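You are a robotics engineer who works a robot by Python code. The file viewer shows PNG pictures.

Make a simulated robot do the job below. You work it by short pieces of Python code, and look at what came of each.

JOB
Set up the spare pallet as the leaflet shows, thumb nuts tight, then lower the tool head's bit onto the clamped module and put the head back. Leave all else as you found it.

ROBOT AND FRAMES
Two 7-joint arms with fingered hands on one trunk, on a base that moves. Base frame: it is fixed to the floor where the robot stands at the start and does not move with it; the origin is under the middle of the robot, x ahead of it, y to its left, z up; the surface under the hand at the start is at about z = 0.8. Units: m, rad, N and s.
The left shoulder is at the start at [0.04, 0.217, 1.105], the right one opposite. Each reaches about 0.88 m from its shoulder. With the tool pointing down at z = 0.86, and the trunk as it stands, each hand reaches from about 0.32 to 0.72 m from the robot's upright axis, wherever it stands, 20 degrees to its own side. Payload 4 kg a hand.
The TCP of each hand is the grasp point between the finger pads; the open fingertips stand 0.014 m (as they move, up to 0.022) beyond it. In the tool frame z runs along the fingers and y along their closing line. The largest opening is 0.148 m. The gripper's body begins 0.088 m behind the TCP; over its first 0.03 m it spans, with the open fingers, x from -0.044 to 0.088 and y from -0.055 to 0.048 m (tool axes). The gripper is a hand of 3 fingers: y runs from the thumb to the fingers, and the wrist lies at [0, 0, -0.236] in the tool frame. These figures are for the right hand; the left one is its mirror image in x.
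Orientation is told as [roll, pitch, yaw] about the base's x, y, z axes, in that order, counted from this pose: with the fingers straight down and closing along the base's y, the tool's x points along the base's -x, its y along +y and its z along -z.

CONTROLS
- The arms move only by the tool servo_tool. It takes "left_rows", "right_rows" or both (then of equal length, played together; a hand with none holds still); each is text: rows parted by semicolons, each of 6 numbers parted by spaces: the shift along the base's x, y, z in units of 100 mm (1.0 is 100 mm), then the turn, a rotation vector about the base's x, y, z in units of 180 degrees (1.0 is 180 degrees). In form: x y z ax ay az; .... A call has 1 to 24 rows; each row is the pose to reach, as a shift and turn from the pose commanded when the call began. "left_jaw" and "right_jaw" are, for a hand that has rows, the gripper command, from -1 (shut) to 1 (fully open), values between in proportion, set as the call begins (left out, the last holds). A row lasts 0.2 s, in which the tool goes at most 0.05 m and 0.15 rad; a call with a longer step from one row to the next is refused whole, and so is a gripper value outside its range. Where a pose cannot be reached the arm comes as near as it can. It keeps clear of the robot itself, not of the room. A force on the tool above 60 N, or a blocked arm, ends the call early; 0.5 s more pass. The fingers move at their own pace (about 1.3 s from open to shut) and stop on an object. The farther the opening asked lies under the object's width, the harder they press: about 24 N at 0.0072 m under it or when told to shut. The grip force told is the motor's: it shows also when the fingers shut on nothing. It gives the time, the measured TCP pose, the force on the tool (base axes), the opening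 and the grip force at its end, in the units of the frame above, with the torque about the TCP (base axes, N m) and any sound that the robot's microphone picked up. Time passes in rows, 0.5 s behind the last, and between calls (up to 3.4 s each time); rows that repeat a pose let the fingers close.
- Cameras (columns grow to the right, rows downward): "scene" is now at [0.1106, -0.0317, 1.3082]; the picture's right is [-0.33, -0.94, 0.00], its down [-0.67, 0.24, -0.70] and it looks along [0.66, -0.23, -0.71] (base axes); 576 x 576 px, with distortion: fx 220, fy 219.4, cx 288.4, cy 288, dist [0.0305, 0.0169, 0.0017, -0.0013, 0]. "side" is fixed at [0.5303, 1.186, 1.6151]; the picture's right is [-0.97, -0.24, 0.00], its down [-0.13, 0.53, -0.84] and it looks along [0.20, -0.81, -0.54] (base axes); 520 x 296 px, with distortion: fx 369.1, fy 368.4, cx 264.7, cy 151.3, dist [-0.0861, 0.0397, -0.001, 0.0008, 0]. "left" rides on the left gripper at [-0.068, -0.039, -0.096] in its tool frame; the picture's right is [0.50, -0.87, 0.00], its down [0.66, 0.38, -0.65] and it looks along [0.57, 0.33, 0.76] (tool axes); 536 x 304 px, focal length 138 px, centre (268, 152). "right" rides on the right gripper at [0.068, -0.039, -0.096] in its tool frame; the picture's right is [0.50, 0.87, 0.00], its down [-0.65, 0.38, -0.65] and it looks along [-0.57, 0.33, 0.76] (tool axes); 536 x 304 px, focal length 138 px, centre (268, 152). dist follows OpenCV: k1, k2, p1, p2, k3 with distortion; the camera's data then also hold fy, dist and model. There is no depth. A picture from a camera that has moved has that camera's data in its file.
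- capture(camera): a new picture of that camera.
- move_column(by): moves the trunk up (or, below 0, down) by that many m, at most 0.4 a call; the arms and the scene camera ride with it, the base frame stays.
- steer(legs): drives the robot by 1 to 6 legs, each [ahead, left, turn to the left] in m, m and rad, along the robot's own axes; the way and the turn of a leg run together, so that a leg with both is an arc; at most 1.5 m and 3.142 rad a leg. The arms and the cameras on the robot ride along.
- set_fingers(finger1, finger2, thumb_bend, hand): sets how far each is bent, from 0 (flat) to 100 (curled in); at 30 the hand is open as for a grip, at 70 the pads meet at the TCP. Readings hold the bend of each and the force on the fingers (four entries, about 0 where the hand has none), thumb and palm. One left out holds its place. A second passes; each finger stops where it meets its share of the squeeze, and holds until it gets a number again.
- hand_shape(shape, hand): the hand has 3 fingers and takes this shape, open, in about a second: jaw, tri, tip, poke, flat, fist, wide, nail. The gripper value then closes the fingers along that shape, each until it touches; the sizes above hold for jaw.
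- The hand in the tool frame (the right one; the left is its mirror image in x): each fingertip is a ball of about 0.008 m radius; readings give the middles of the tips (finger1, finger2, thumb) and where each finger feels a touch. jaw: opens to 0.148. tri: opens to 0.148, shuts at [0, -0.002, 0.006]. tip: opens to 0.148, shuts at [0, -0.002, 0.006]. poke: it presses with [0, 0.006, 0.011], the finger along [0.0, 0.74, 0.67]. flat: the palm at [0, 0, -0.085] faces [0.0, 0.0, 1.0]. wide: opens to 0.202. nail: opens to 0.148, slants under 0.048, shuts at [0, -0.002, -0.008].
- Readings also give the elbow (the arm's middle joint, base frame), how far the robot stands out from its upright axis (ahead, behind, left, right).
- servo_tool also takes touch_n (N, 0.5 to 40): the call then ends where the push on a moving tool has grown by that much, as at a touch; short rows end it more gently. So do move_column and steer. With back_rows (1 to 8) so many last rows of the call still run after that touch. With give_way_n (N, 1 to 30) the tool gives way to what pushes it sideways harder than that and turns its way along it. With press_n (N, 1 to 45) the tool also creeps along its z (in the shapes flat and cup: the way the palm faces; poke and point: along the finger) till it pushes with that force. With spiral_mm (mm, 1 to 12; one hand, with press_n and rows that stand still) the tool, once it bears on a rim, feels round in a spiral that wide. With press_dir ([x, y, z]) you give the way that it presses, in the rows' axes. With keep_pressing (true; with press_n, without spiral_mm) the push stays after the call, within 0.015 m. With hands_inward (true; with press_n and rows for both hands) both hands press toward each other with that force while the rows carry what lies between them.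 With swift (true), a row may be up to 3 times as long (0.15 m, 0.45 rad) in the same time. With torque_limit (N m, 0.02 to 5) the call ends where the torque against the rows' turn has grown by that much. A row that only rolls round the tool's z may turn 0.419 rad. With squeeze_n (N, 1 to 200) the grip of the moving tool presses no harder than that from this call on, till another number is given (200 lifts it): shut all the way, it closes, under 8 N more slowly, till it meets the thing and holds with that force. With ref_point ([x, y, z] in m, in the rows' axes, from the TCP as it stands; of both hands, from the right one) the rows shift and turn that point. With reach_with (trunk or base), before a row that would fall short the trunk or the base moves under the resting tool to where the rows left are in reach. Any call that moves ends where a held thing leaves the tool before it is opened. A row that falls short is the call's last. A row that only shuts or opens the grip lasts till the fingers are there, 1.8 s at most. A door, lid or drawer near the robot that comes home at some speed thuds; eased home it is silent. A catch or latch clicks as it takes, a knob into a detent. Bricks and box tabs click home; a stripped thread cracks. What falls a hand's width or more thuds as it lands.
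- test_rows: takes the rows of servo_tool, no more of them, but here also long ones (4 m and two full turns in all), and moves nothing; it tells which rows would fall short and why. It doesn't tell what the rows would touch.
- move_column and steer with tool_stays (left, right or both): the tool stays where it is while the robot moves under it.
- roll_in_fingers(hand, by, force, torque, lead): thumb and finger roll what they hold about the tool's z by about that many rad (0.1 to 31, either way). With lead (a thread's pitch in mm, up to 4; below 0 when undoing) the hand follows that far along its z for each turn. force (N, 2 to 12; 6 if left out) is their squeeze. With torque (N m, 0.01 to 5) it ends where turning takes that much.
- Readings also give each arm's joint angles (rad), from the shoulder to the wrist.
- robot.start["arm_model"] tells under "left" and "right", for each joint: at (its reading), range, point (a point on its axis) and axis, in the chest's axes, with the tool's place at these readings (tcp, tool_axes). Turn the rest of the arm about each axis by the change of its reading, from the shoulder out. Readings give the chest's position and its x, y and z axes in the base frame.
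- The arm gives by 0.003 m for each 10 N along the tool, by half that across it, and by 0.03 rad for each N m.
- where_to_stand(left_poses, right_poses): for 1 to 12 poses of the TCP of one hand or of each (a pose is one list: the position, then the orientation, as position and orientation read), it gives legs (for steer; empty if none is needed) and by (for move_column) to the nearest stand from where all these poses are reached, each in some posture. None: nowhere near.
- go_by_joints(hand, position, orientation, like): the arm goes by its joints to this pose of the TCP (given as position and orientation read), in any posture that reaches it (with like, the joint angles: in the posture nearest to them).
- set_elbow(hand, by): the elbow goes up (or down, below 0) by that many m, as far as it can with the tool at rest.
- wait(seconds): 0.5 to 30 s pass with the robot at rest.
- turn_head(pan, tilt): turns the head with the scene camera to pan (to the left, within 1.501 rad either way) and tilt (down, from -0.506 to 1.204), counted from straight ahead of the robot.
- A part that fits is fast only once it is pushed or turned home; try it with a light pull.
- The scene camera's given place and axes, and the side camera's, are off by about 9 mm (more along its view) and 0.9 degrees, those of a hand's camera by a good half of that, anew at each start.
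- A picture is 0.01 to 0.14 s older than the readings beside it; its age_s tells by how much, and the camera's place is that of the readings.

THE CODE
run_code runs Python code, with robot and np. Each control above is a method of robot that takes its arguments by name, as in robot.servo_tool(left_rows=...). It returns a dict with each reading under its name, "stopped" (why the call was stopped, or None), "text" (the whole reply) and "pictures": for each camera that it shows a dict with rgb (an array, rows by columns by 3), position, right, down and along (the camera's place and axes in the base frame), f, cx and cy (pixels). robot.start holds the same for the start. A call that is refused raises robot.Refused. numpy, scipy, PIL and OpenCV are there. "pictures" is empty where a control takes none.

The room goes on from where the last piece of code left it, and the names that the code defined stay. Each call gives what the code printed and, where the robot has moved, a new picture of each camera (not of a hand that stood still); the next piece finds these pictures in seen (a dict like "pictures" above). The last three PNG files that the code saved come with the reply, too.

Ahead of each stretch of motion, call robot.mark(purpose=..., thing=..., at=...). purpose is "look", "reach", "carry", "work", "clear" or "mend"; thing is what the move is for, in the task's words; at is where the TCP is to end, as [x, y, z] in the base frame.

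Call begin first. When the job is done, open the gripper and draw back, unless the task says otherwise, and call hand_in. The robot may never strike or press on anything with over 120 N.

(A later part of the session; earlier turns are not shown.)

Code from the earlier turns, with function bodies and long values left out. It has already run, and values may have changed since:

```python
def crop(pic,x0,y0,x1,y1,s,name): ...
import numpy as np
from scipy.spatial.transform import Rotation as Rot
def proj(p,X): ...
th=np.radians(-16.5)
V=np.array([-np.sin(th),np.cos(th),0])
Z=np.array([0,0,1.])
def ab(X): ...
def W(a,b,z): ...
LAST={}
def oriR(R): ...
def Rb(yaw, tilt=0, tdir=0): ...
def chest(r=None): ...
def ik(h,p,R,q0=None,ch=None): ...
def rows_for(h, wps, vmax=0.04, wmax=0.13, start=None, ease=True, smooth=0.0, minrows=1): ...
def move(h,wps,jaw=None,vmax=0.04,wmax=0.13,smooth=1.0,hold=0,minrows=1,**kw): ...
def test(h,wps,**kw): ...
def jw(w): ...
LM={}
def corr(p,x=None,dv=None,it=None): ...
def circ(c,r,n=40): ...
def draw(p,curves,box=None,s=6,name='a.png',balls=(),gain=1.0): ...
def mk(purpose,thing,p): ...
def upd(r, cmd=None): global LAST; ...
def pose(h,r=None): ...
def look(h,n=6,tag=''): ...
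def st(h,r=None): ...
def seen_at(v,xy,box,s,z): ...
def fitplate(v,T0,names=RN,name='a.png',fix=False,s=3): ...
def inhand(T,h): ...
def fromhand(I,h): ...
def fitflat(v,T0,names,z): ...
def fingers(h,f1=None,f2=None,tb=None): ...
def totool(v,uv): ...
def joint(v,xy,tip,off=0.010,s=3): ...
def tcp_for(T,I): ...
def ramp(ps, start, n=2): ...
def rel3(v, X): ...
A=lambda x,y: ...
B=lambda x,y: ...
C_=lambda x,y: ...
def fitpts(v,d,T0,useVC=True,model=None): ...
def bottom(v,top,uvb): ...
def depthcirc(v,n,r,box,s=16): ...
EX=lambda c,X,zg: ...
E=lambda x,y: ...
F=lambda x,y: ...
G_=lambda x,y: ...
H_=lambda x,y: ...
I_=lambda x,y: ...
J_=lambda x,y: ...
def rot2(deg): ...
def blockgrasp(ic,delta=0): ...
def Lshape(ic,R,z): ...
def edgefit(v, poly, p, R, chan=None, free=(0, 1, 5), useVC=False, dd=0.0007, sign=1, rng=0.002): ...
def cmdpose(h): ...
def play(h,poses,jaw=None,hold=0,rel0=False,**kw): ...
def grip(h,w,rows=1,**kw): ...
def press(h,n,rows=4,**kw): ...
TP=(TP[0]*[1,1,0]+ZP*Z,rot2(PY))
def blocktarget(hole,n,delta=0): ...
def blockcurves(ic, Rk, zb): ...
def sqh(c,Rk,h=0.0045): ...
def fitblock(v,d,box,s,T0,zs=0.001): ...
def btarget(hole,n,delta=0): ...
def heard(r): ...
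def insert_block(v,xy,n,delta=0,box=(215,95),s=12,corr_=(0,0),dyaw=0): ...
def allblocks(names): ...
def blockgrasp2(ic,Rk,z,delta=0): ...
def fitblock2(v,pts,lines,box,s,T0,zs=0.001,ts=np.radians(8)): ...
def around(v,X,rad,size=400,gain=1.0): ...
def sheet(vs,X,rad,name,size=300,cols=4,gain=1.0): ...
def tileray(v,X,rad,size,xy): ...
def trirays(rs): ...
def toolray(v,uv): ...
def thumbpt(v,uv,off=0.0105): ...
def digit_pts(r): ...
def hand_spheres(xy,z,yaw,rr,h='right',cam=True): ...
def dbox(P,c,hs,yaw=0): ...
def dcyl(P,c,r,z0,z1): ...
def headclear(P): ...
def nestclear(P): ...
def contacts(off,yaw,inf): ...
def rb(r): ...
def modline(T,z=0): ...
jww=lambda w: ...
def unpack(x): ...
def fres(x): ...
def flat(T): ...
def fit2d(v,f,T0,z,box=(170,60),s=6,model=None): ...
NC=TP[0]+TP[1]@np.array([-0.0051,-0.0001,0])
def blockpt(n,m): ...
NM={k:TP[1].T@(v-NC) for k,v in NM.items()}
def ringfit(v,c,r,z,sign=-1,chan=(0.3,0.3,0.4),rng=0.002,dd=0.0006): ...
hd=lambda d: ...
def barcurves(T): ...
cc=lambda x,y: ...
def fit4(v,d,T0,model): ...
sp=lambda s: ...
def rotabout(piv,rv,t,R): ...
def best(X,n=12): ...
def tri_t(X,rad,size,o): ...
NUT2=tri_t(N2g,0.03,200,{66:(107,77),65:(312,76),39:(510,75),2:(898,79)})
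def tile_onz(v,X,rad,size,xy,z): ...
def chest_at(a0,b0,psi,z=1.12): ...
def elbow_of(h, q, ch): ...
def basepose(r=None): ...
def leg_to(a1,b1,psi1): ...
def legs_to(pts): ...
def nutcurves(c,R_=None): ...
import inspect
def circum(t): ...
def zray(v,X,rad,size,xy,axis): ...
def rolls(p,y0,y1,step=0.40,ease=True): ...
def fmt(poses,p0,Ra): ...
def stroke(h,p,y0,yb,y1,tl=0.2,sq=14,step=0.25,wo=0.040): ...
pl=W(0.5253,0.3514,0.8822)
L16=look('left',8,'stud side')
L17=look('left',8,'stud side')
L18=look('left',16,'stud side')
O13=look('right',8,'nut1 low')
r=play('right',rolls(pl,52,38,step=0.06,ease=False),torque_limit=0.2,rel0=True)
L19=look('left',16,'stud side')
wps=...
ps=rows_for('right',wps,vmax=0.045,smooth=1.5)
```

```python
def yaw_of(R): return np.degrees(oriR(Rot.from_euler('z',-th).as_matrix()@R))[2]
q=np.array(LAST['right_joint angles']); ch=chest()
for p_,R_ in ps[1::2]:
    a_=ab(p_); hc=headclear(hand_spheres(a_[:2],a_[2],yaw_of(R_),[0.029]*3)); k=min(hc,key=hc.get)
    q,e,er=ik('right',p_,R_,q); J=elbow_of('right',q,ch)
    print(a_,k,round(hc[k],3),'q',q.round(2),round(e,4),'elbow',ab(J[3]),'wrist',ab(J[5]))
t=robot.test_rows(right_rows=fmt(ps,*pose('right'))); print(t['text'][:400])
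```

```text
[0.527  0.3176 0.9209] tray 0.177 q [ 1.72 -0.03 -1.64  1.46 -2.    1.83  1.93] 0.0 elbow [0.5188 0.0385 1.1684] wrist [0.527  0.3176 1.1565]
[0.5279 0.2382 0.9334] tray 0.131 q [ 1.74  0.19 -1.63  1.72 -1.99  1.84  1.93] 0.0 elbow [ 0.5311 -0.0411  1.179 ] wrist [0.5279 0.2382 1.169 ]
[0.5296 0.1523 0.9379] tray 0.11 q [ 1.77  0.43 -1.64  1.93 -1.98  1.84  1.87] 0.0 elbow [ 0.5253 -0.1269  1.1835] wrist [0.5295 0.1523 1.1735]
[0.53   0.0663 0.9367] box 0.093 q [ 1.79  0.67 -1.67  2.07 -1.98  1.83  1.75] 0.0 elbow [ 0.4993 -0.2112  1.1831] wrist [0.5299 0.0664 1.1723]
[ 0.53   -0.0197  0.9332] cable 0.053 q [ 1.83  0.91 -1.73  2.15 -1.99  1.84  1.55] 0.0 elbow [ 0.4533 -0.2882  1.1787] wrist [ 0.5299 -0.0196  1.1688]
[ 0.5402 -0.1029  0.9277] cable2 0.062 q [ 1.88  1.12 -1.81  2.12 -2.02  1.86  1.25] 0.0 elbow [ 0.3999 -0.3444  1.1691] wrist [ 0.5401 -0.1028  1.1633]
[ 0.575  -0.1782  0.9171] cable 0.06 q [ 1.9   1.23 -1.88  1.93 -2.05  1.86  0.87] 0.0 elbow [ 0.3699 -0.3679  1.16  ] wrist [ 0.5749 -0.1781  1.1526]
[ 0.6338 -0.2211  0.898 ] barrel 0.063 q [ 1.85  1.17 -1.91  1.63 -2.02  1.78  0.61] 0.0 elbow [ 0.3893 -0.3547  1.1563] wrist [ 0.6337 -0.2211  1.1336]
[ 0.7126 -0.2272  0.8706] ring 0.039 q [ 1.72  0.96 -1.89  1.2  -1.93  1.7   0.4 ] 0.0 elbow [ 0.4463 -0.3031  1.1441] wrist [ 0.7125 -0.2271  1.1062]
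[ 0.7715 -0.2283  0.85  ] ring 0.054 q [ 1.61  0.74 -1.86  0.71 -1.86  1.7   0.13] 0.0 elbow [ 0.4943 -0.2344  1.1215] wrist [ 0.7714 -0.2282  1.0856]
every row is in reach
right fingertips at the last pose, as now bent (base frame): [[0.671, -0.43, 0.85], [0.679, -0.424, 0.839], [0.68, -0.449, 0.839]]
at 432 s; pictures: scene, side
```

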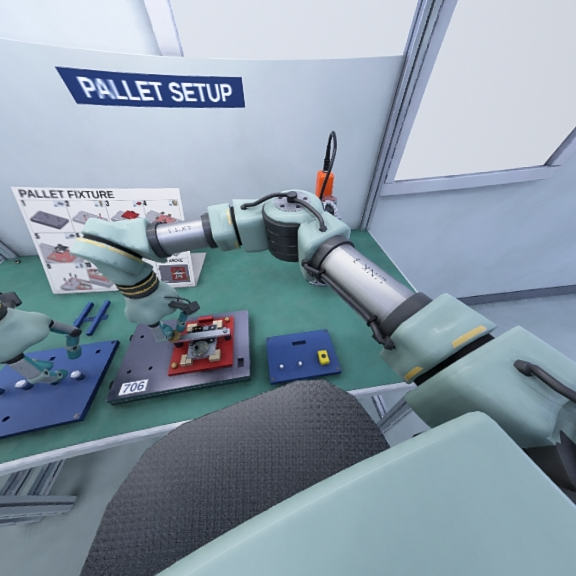

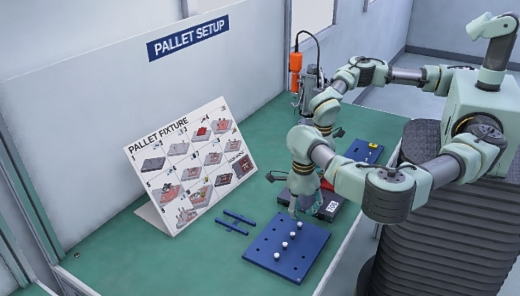

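```python
start=(pl,Rb(38))
mk('clear','thumb nut',pl+0.03*Z)
ps=[(pl+0.006*Z,Rb(38)),(pl+0.012*Z,Rb(38)),(pl+0.025*Z,Rb(38))]
r=upd(robot.servo_tool(right_rows=fmt(ps,*start),right_jaw=jw(0.044)),{'right':ps[-1]}); st('right',r)
L20=look('left',8,'nut1 done')
wps=[(W(0.527,0.30,0.935),Rb(40)),(W(0.53,0.15,0.94),Rb(45)),(W(0.53,-0.10,0.93),Rb(50)),(W(0.60,-0.235,0.91),Rb(58)),(W(0.71,-0.24,0.875),Rb(60)),(W(0.7715,-0.2295,0.846),Rb(60))]
mk('reach','thumb nut',NUT2)
r=move('right',wps,vmax=0.045,smooth=1.5); st('right',r)
O14=look('right',10,'nut2 hover'); crop(O14,0,0,536,304,2,'a.png'); crop(O14,230,90,310,170,13,'b.png')
sheet([('L16',L16),('L20',L20)],LM['stL']-0.002*Z,0.025,'c.png',size=600,cols=2,gain=1.3)
print((proj(corr(O14,None,np.zeros(6)),NUT2)-[230,90]+.5)*13)
```

```text
right abz [0.5262 0.3506 0.9073] rpy [ 0.08 -0.2  37.12] F [-0.6  0.4 -0.1] M [ 0.01  0.01 -0.02] w 0.045 g 0.1 ff [0.1, 0.1, 0.1, 0.1, 0.0, 0.0] q7 1.983 t 434.1 | None
right abz [ 0.7714 -0.2296  0.8458] rpy [ 0.05 -0.1  59.89] F [-0.4 -0.2 -0.6] M [ 0.02 -0.    0.  ] w 0.0449 g 0.0 ff [0.0, 0.0, 0.1, 0.0, 0.1, 0.0] q7 0.187 t 439.2 | None
[[494.33464907 513.40334861]]
at 439 s; pictures: scene, right, side, a.png, b.png, c.png
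```

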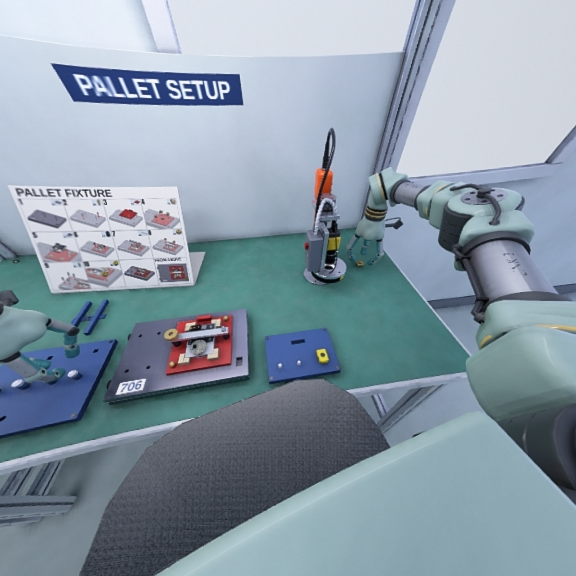

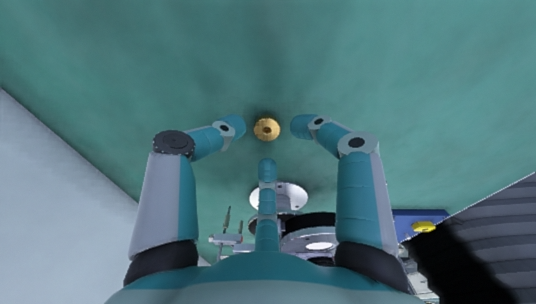

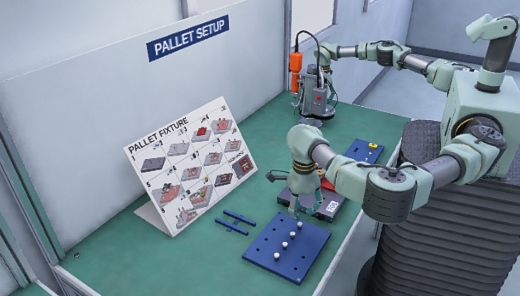

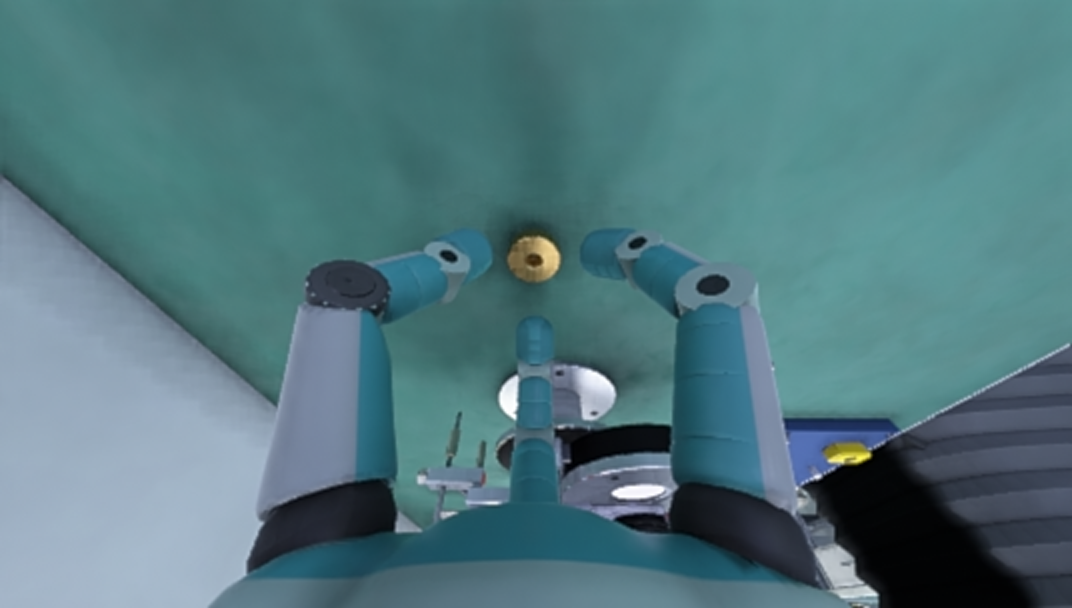

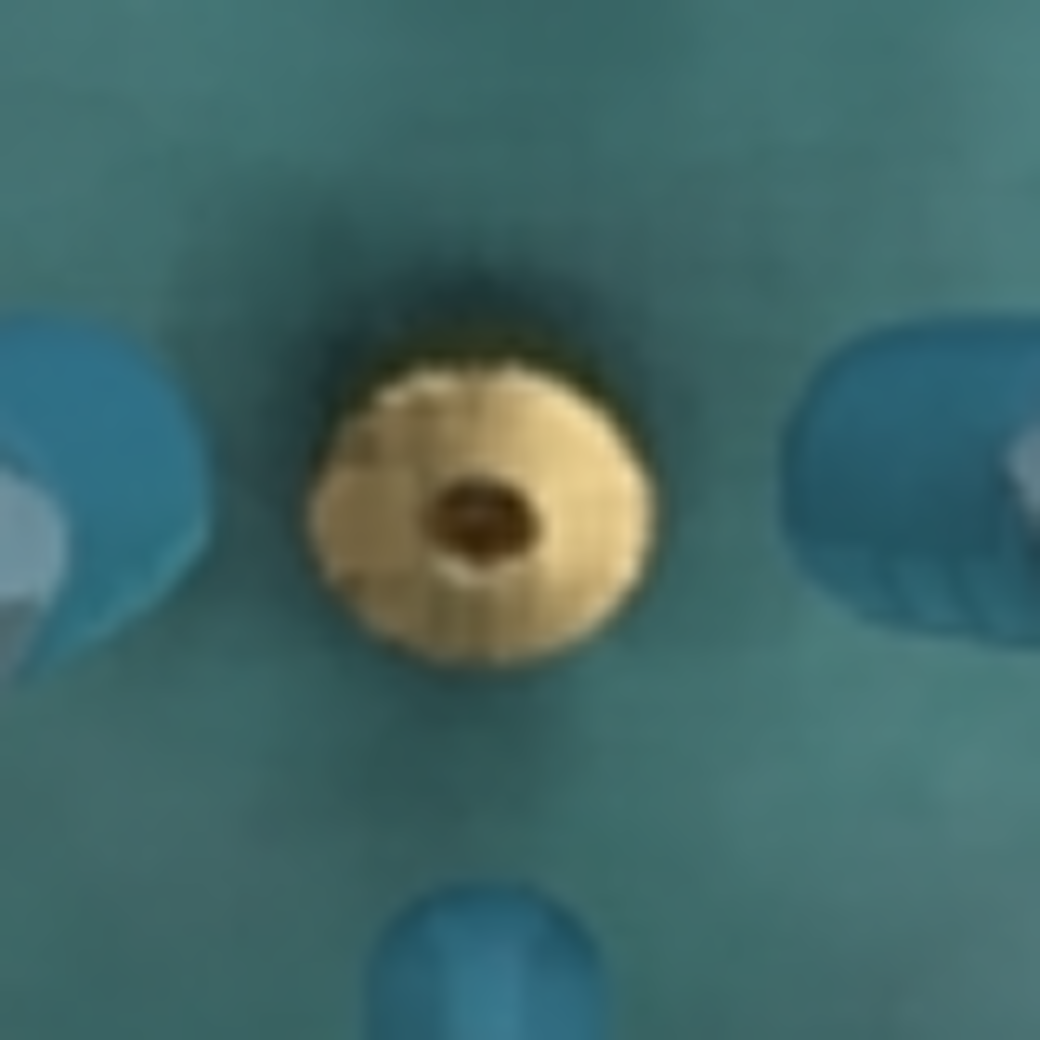

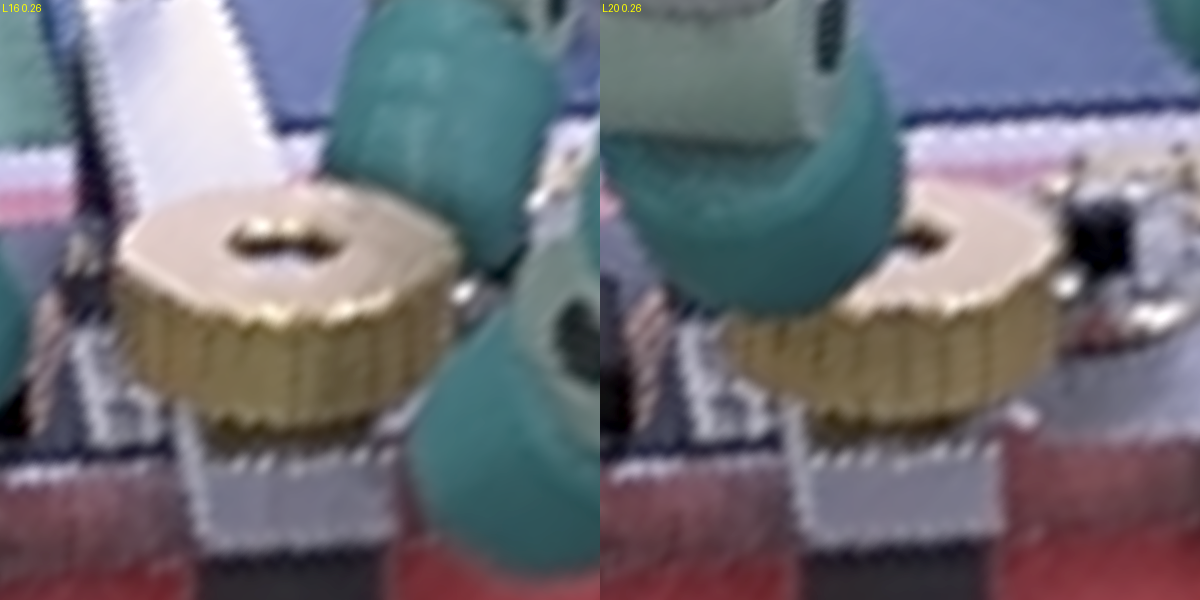

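```python
N2=seen_at(O14,(482,520),(230,90),13,0.815); print(ab(N2))
Rg=Rb(60); pg=N2-Rg@np.array([-0.0012,-0.0005,0]); pg[2]=0.816
r=move('right',[(pg,Rg)],vmax=0.02); st('right')
r=play('right',[(pg,Rg)]*3,jaw=jw(0.022),squeeze_n=12,rel0=True); st('right',r); print(LAST['right_fingertips'])
O15=look('right',12,'nut2 grip'); crop(O15,230,100,310,170,13,'b.png'); crop(O15,190,170,350,270,7,'a.png'); crop(O14,190,170,350,270,7,'c.png');
```

```text
[ 0.7725 -0.2273  0.815 ]
right abz [ 0.7712 -0.2277  0.8158] rpy [ 0.01  0.07 60.08] F [-0.7  0.4  1.4] M [ 0.01  0.02 -0.01] w 0.0449 g 0.1 ff [0.0, 0.4, 0.0, 0.1, 0.5, 0.0] q7 0.195 t 440.4 | None
right abz [ 0.7708 -0.2277  0.8139] rpy [ 0.09  0.15 60.1 ] F [-0.3  0.2  0.6] M [-0.01  0.02  0.  ] w 0.0272 g 11.4 ff [8.4, 8.6, 0.0, 0.1, 8.3, 0.0] q7 0.197 t 441.7 | None
[[0.017, 0.0099, 0.0047], [-0.0159, 0.009, 0.0046], [0.0004, -0.0192, 0.005]]
at 442 s; pictures: scene, right, side, b.png, a.png, c.png
```

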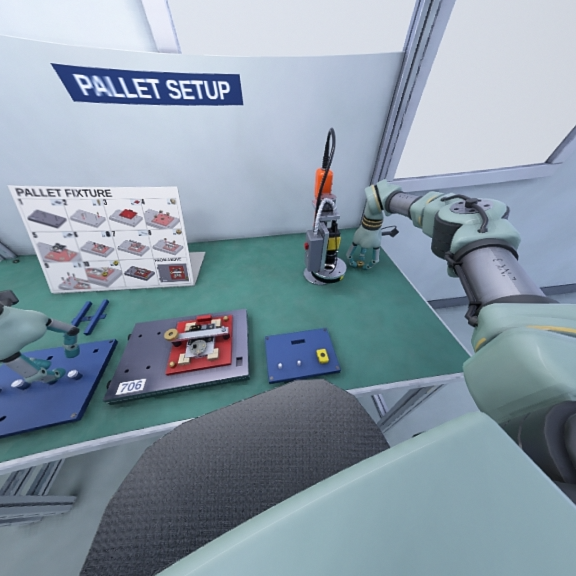

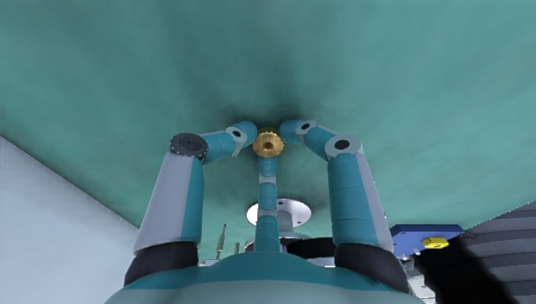

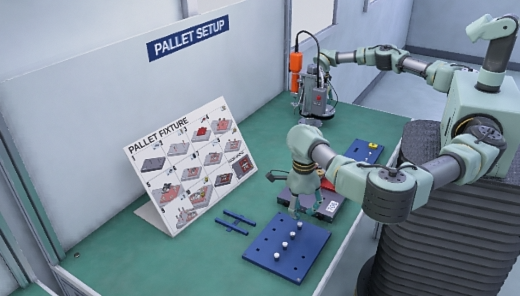

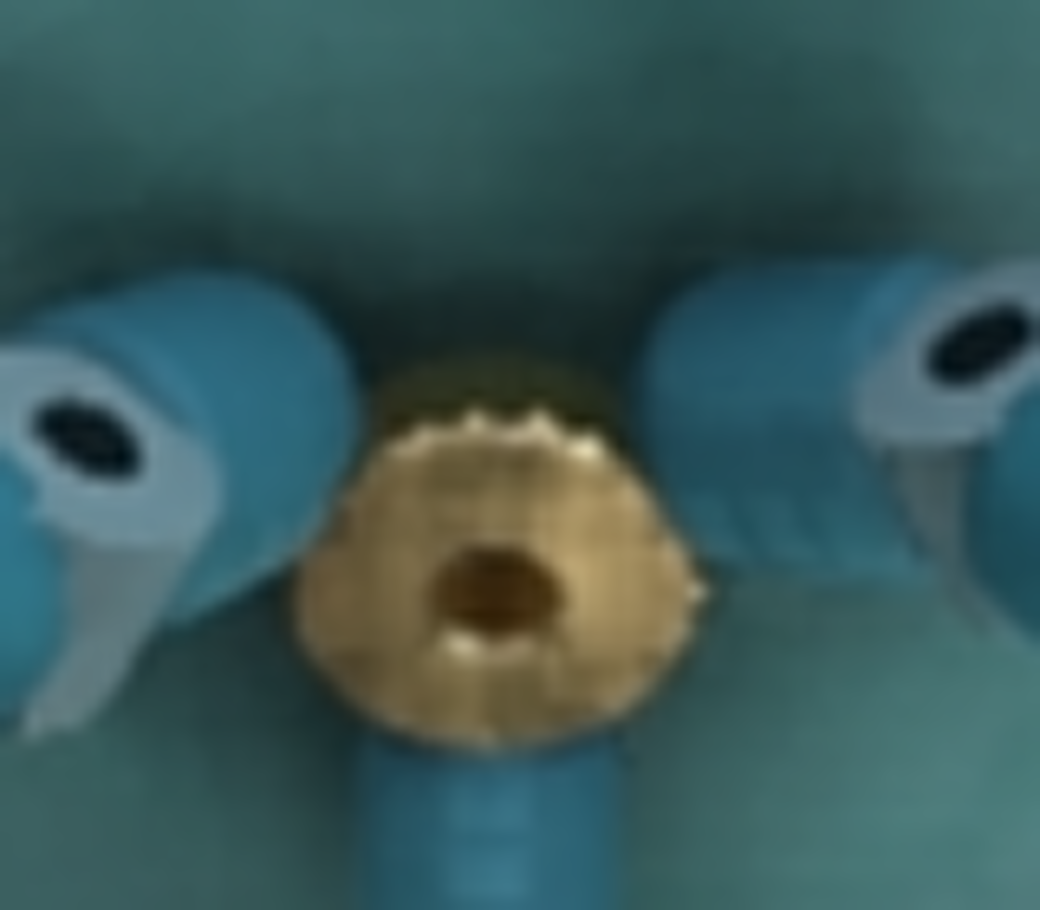

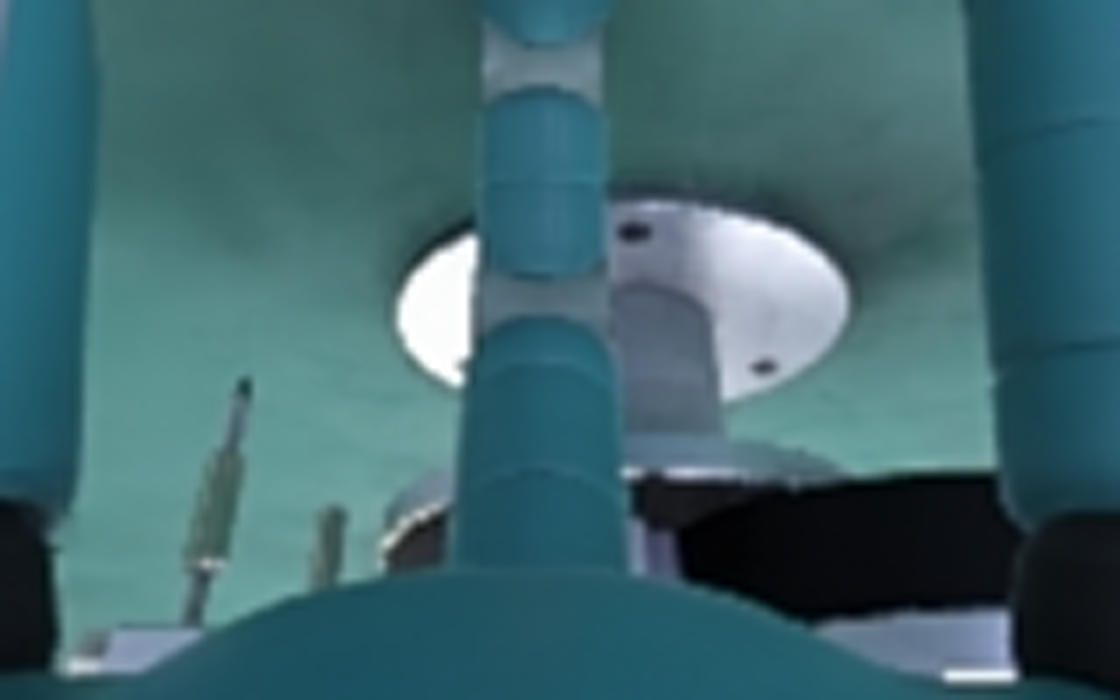

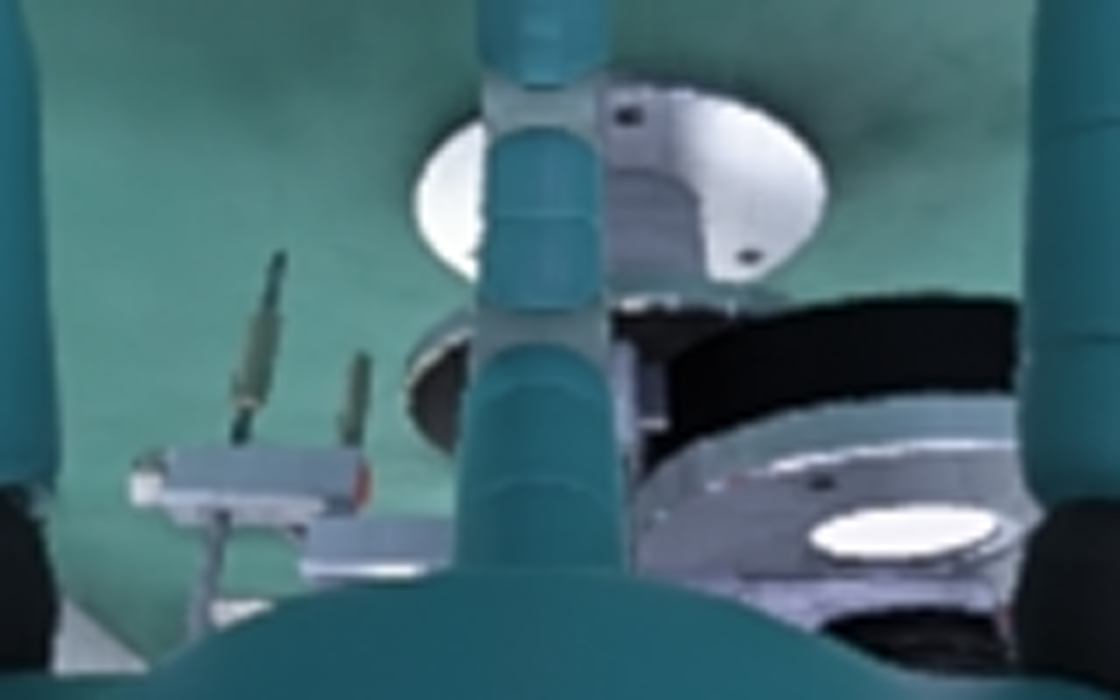

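```python
P,Rr=pose('right'); nt=seen_at(O15,(497,590),(230,100),13,0.815); INUT=Rr.T@(nt-P); print(ab(nt),INUT)
STR=W(0.5246,0.2351,0.8792); Rn=Rb(120)
pt=STR-Rn@INUT*[1,1,0]; pt[2]=0.906
mk('carry','thumb nut',pt-0.02*Z)
wps=[(P+0.02*Z,Rb(60)),(W(0.71,-0.24,0.875),Rb(60)),(W(0.60,-0.235,0.91),Rb(60)),(W(0.53,-0.10,0.925),Rb(60)),(W(0.525,0.03,0.925),Rb(66)),(pt+0.012*Z-0.03*V,Rb(115)),(pt,Rn)]
r=move('right',wps,vmax=0.042,wmax=0.145,smooth=1.2); st('right',r)
O16=look('right',10,'nut2 hover'); crop(O16,0,0,536,304,2,'a.png')
P,Rr=pose('right'); q=corr(O16,None,np.zeros(6))
M=np.array([NC+TP[1]@NM[k] for k in NM])
draw(O16,[m[None] for m in M]+[circ(STR-0.0117*Z,0.0048),circ(STR,0.003),circ(P+Rr@INUT,0.004)],box=(200,70,330,170),s=9,name='b.png')
L21=look('left',8,'stR side'); sheet([('L21',L21)],STR+0.008*Z,0.04,'c.png',size=700,cols=1,gain=1.3)
```

```text
[ 0.7707 -0.2292  0.815 ] [ 0.00133109 -0.00064477 -0.00110024]
right abz [0.5235 0.2359 0.9065] rpy [ -0.12  -0.03 119.88] F [ 0.1 -0.3  0. ] M [0.03 0.03 0.02] w 0.0271 g 12.3 ff [8.7, 9.2, 0.1, 0.0, 8.6, 0.0] q7 0.688 t 447.2 | None
at 447 s; pictures: scene, right, side, a.png, b.png, c.png
```

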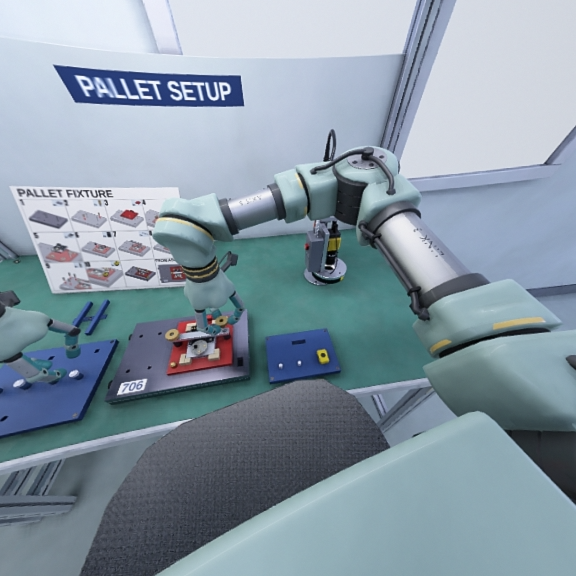

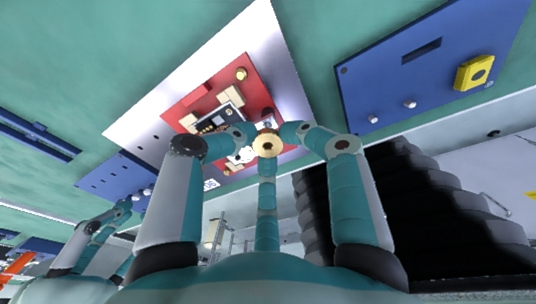

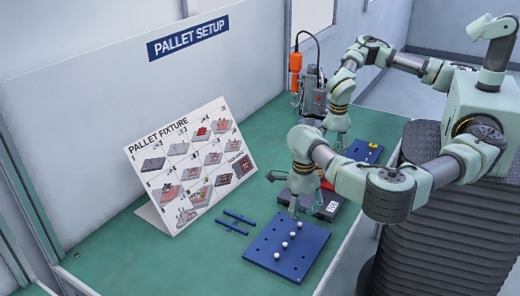

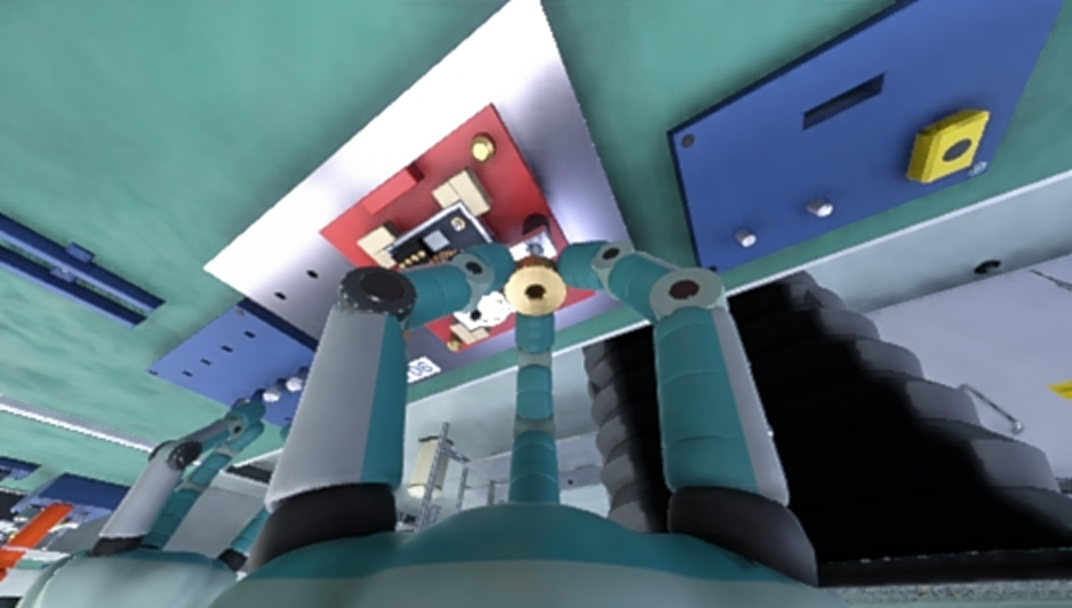

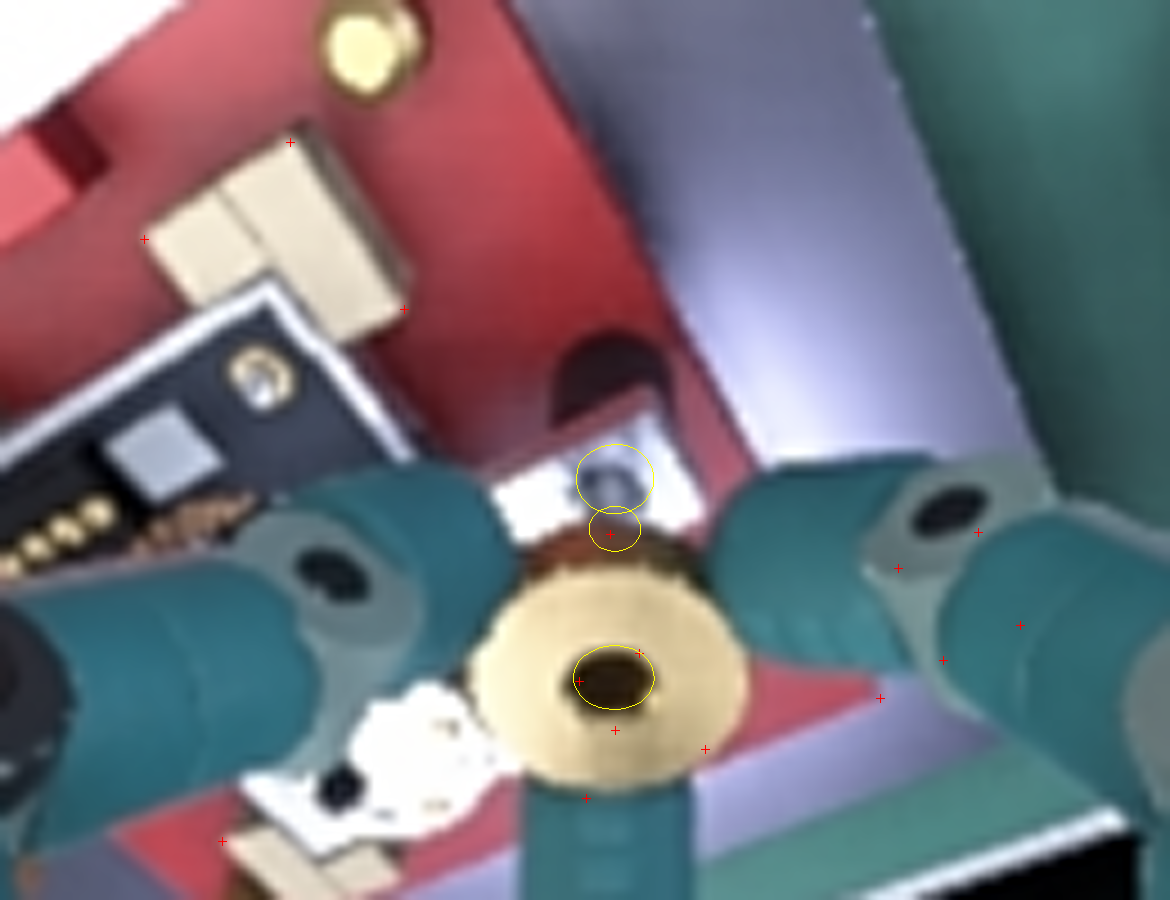

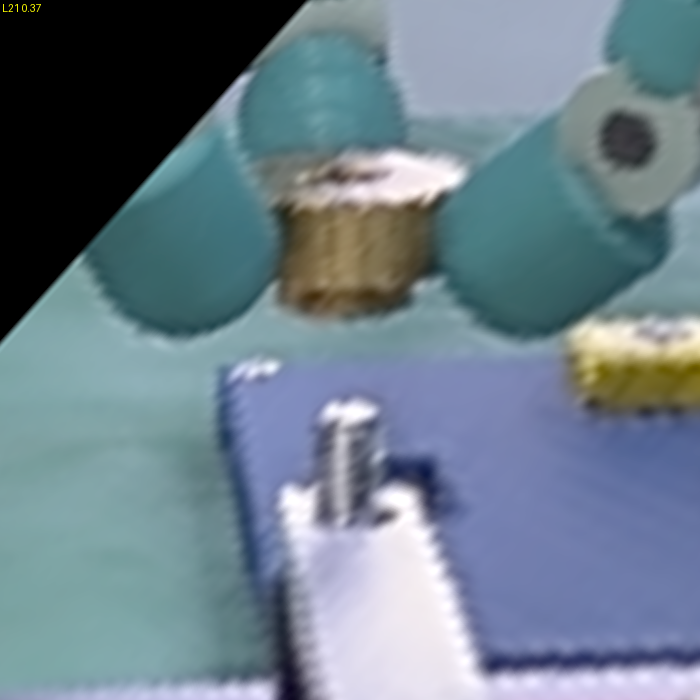

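```python
X2=STR+0.008*Z
nl=zray(L21,X2,0.04,700,(347,177),STR); sl=zray(L21,X2,0.04,700,(349,411),STR); hb=zray(L21,X2,0.04,700,(345,300),STR); print('nut',ab(nl),'stud',ab(sl),'hub',ab(hb))
zt=nl[2]-sl[2]+0.8792; print(zt,P[2])
nt=seen_at(O16,(608,682),(200,70),9,zt); print('nut',ab(nt),Rr.T@(nt-P))
print('hole',ab(seen_at(O16,(608,492),(200,70),9,0.8675)))
print('BRo',ab(seen_at(O16,(292,138),(200,70),9,0.8489)),ab(NC+TP[1]@NM['BRo']))
crop(O16,245,100,290,145,22,'a.png');
```

```text
nut [0.5249 0.2351 0.9073] stud [0.5247 0.2351 0.8799] hub [0.5251 0.235  0.893 ]
0.9066365646410637 0.9065437558841896
nut [0.5239 0.2362 0.9066] [-0.00004949 -0.00052776 -0.00009166]
hole [0.5236 0.2367 0.8675]
BRo [0.5734 0.2508 0.8489] [0.573  0.2512 0.8489]
at 447 s; pictures: a.png
```

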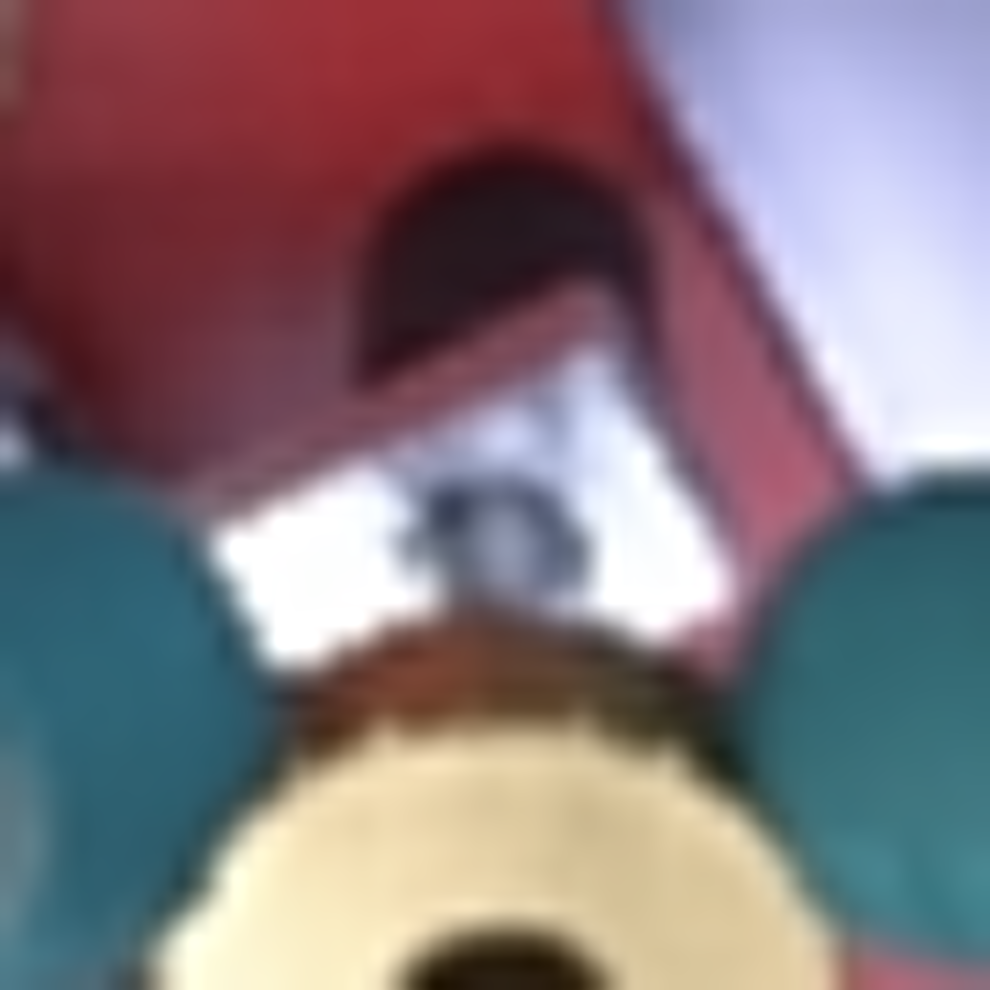

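```python
pt=P+(W(-0.0002,0,0)-W(0,0,0)); pt[2]=0.897
r=move('right',[(pt,Rn)],vmax=0.008); 
r=play('right',[(pt-0.003*k*Z,Rn) for k in range(1,5)],touch_n=3.5); st('right',r)
L22=look('left',8,'stR side'); sheet([('L21',L21),('L22',L22)],STR+0.0*Z,0.025,'c.png',size=600,cols=2,gain=1.3)
```

```text
right abz [0.5235 0.236  0.8857] rpy [  0.02  -0.08 119.99] F [1.8 0.  1.2] M [-0.02 -0.04 -0.02] w 0.0271 g 12.3 ff [9.4, 9.1, 0.0, 0.0, 10.3, 0.1] q7 0.7 t 449.4 | None
at 449 s; pictures: scene, right, side, c.png
```

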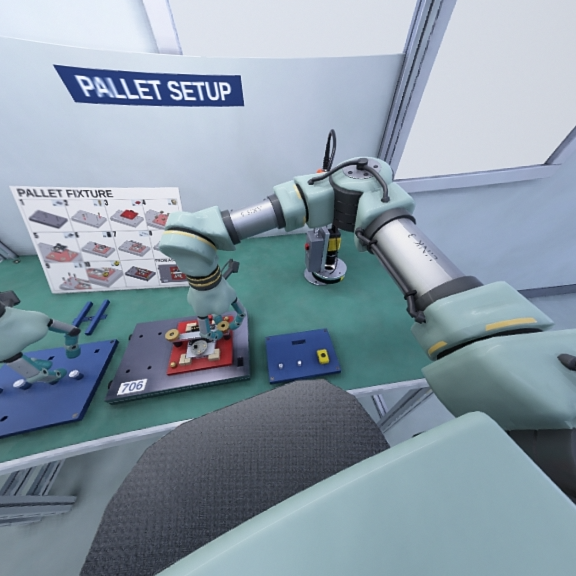

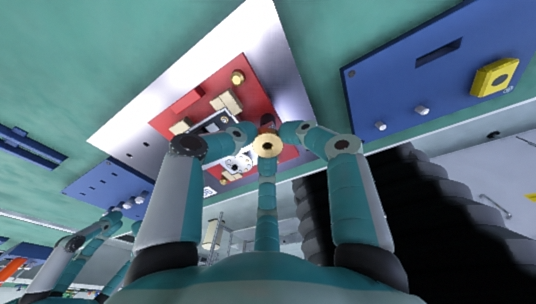

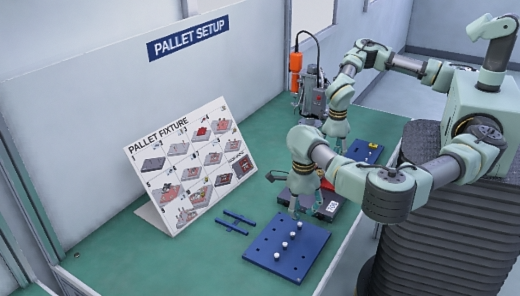

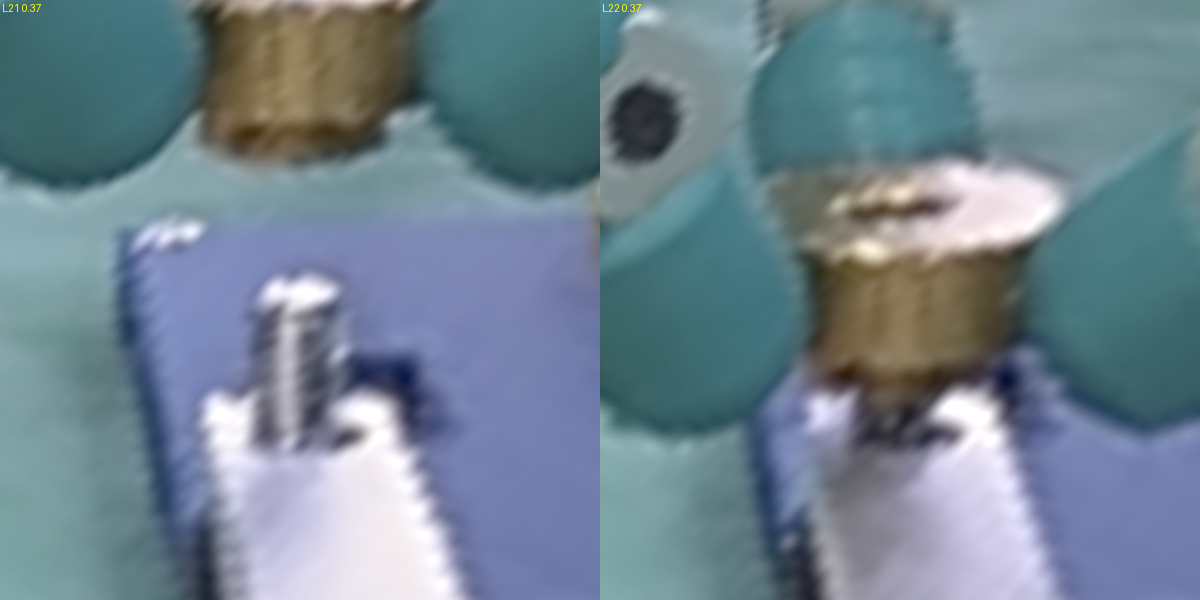

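```python
P,Rr=pose('right'); pr=P+(W(0.0004,0,0)-W(0,0,0)); pr[2]=0.8848
mk('work','thumb nut',pr)
r=play('right',[(pr,Rb(115))]+rolls(pr,115,0,step=0.3),rel0=True,torque_limit=0.2); st('right',r)
L23=look('left',8,'stR side')
r=stroke('right',pr,0,288,0,step=0.36)
L24=look('left',8,'stR side'); sheet([('L22',L22),('L23',L23),('L24',L24)],STR+0.0*Z,0.025,'c.png',size=500,cols=3,gain=1.3)
```

```text
right abz [0.524  0.2357 0.885 ] rpy [-0.12 -0.05 -0.06] F [ 1.6 -0.1  2.8] M [0.   0.03 0.04] w 0.0272 g 12.4 ff [9.7, 10.9, 0.0, 0.1, 9.3, 0.1] q7 2.684 t 451.8 | None
right abz [0.5237 0.2358 0.8849] rpy [ -0.04   0.08 -71.88] F [ 0.5 -0.4 -1.1] M [0.03 0.01 0.01] w 0.0385 g 0.1 ff [0.1, 0.1, 0.0, 0.0, 0.0, 0.1] q7 -2.182 t 455.8 | None
right abz [0.5236 0.2357 0.8846] rpy [ -0.05   0.01 -71.95] F [-0.7 -0.2  0.6] M [-0.05 -0.02 -0.04] w 0.0247 g 10.1 ff [7.2, 7.2, 0.0, 0.1, 7.0, 0.0] q7 -2.178 t 456.9 | None
right abz [0.524  0.2361 0.8843] rpy [-0.02  0.12 -0.06] F [-0.8 -1.7  0.2] M [-0.02 -0.02  0.04] w 0.0242 g 13.5 ff [11.2, 11.1, 0.1, 0.1, 12.3, 0.0] q7 2.693 t 460.5 | None
at 460 s; pictures: scene, right, side, c.png
```

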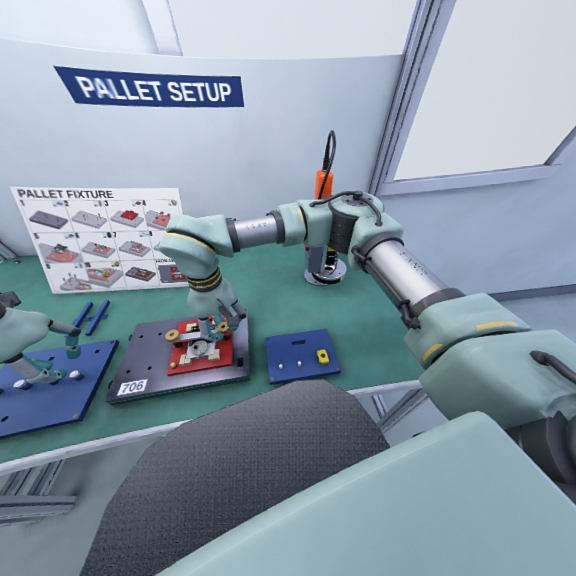

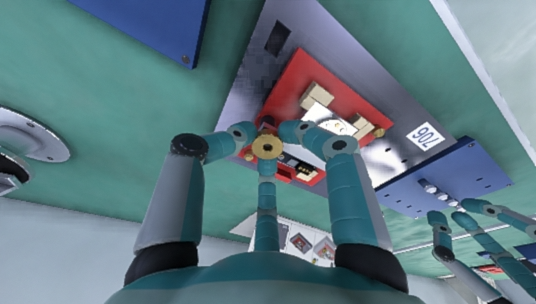

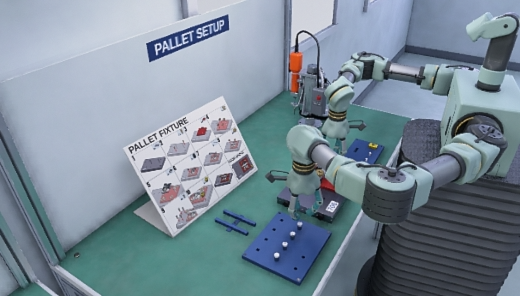

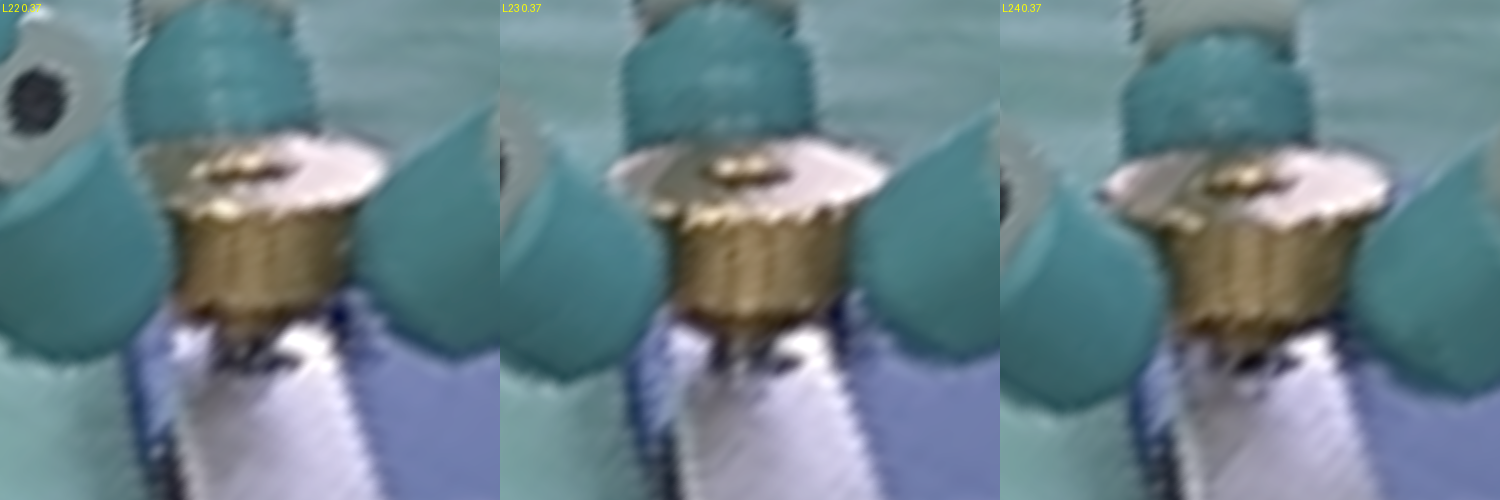

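```python
pr[2]=0.885
Ls=[]
for k in range(3):
    r=stroke('right',pr,0,288,0,step=0.36 if k<2 else 0.3,tl=0.13)
    Ls.append(('s%d'%k,look('left',8,'stR side')))
    if r['stopped'] or LAST['right_moment'][2]>0.11: break
sheet(Ls,STR+0.0*Z,0.025,'c.png',size=500,cols=3,gain=1.3)
```

```text
right abz [0.5238 0.2366 0.8854] rpy [  0.14  -0.11 -72.06] F [-0.1 -0.1 -0.1] M [-0.01  0.04 -0.02] w 0.0397 g 0.1 ff [0.0, 0.0, 0.1, 0.1, 0.0, 0.0] q7 -2.166 t 464.0 | None
right abz [0.5238 0.2359 0.885 ] rpy [ -0.11  -0.02 -71.99] F [-0.5 -0.5 -0.3] M [-0.03 -0.02  0.  ] w 0.0238 g 11.8 ff [4.7, 4.7, 0.0, 0.0, 5.8, 0.1] q7 -2.182 t 464.9 | None
right abz [0.5239 0.2359 0.8846] rpy [-0.06  0.09 -0.04] F [-2.1 -0.3 -0.3] M [-0.01 -0.    0.05] w 0.0249 g 14.4 ff [11.0, 10.8, 0.1, 0.0, 12.9, 0.0] q7 2.695 t 468.6 | None
right abz [0.5238 0.2364 0.8854] rpy [  0.11  -0.08 -72.  ] F [-0.4 -0.1  0. ] M [ 0.01 -0.02  0.  ] w 0.0399 g 0.2 ff [0.1, 0.1, 0.0, 0.1, 0.0, 0.0] q7 -2.171 t 472.1 | None
right abz [0.5238 0.2359 0.885 ] rpy [  0.11  -0.09 -72.02] F [-0.2  0.   0.9] M [-0.01  0.04  0.01] w 0.025 g 9.8 ff [6.3, 7.2, 0.1, 0.1, 6.5, 0.0] q7 -2.168 t 473.0 | None
right abz [0.524  0.236  0.8845] rpy [0.02 0.07 0.09] F [-2.5  0.3  1. ] M [-0.01 -0.01  0.02] w 0.0256 g 14.1 ff [10.8, 12.5, 0.1, 0.0, 11.0, 0.0] q7 2.698 t 476.6 | None
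right abz [0.5238 0.2361 0.8854] rpy [ -0.04   0.02 -71.93] F [ 0.2 -0.  -0.5] M [ 0.   -0.01  0.01] w 0.0404 g 0.0 ff [0.0, 0.0, 0.1, 0.0, 0.1, 0.0] q7 -2.183 t 480.2 | None
right abz [0.5239 0.2359 0.8851] rpy [ -0.08  -0.06 -71.95] F [ 0.5 -0.5  0.2] M [ 0.01  0.   -0.05] w 0.028 g 10.2 ff [5.0, 6.1, 0.0, 0.0, 4.9, 0.1] q7 -2.183 t 481.2 | None
right abz [0.524  0.2361 0.8852] rpy [-0.03  0.11 -0.08] F [ 1.4 -1.3 -0.1] M [0.02 0.01 0.02] w 0.0289 g 9.6 ff [6.2, 7.5, 0.0, 0.0, 6.0, 0.1] q7 2.71 t 485.4 | None
at 485 s; pictures: scene, right, side, c.png
```

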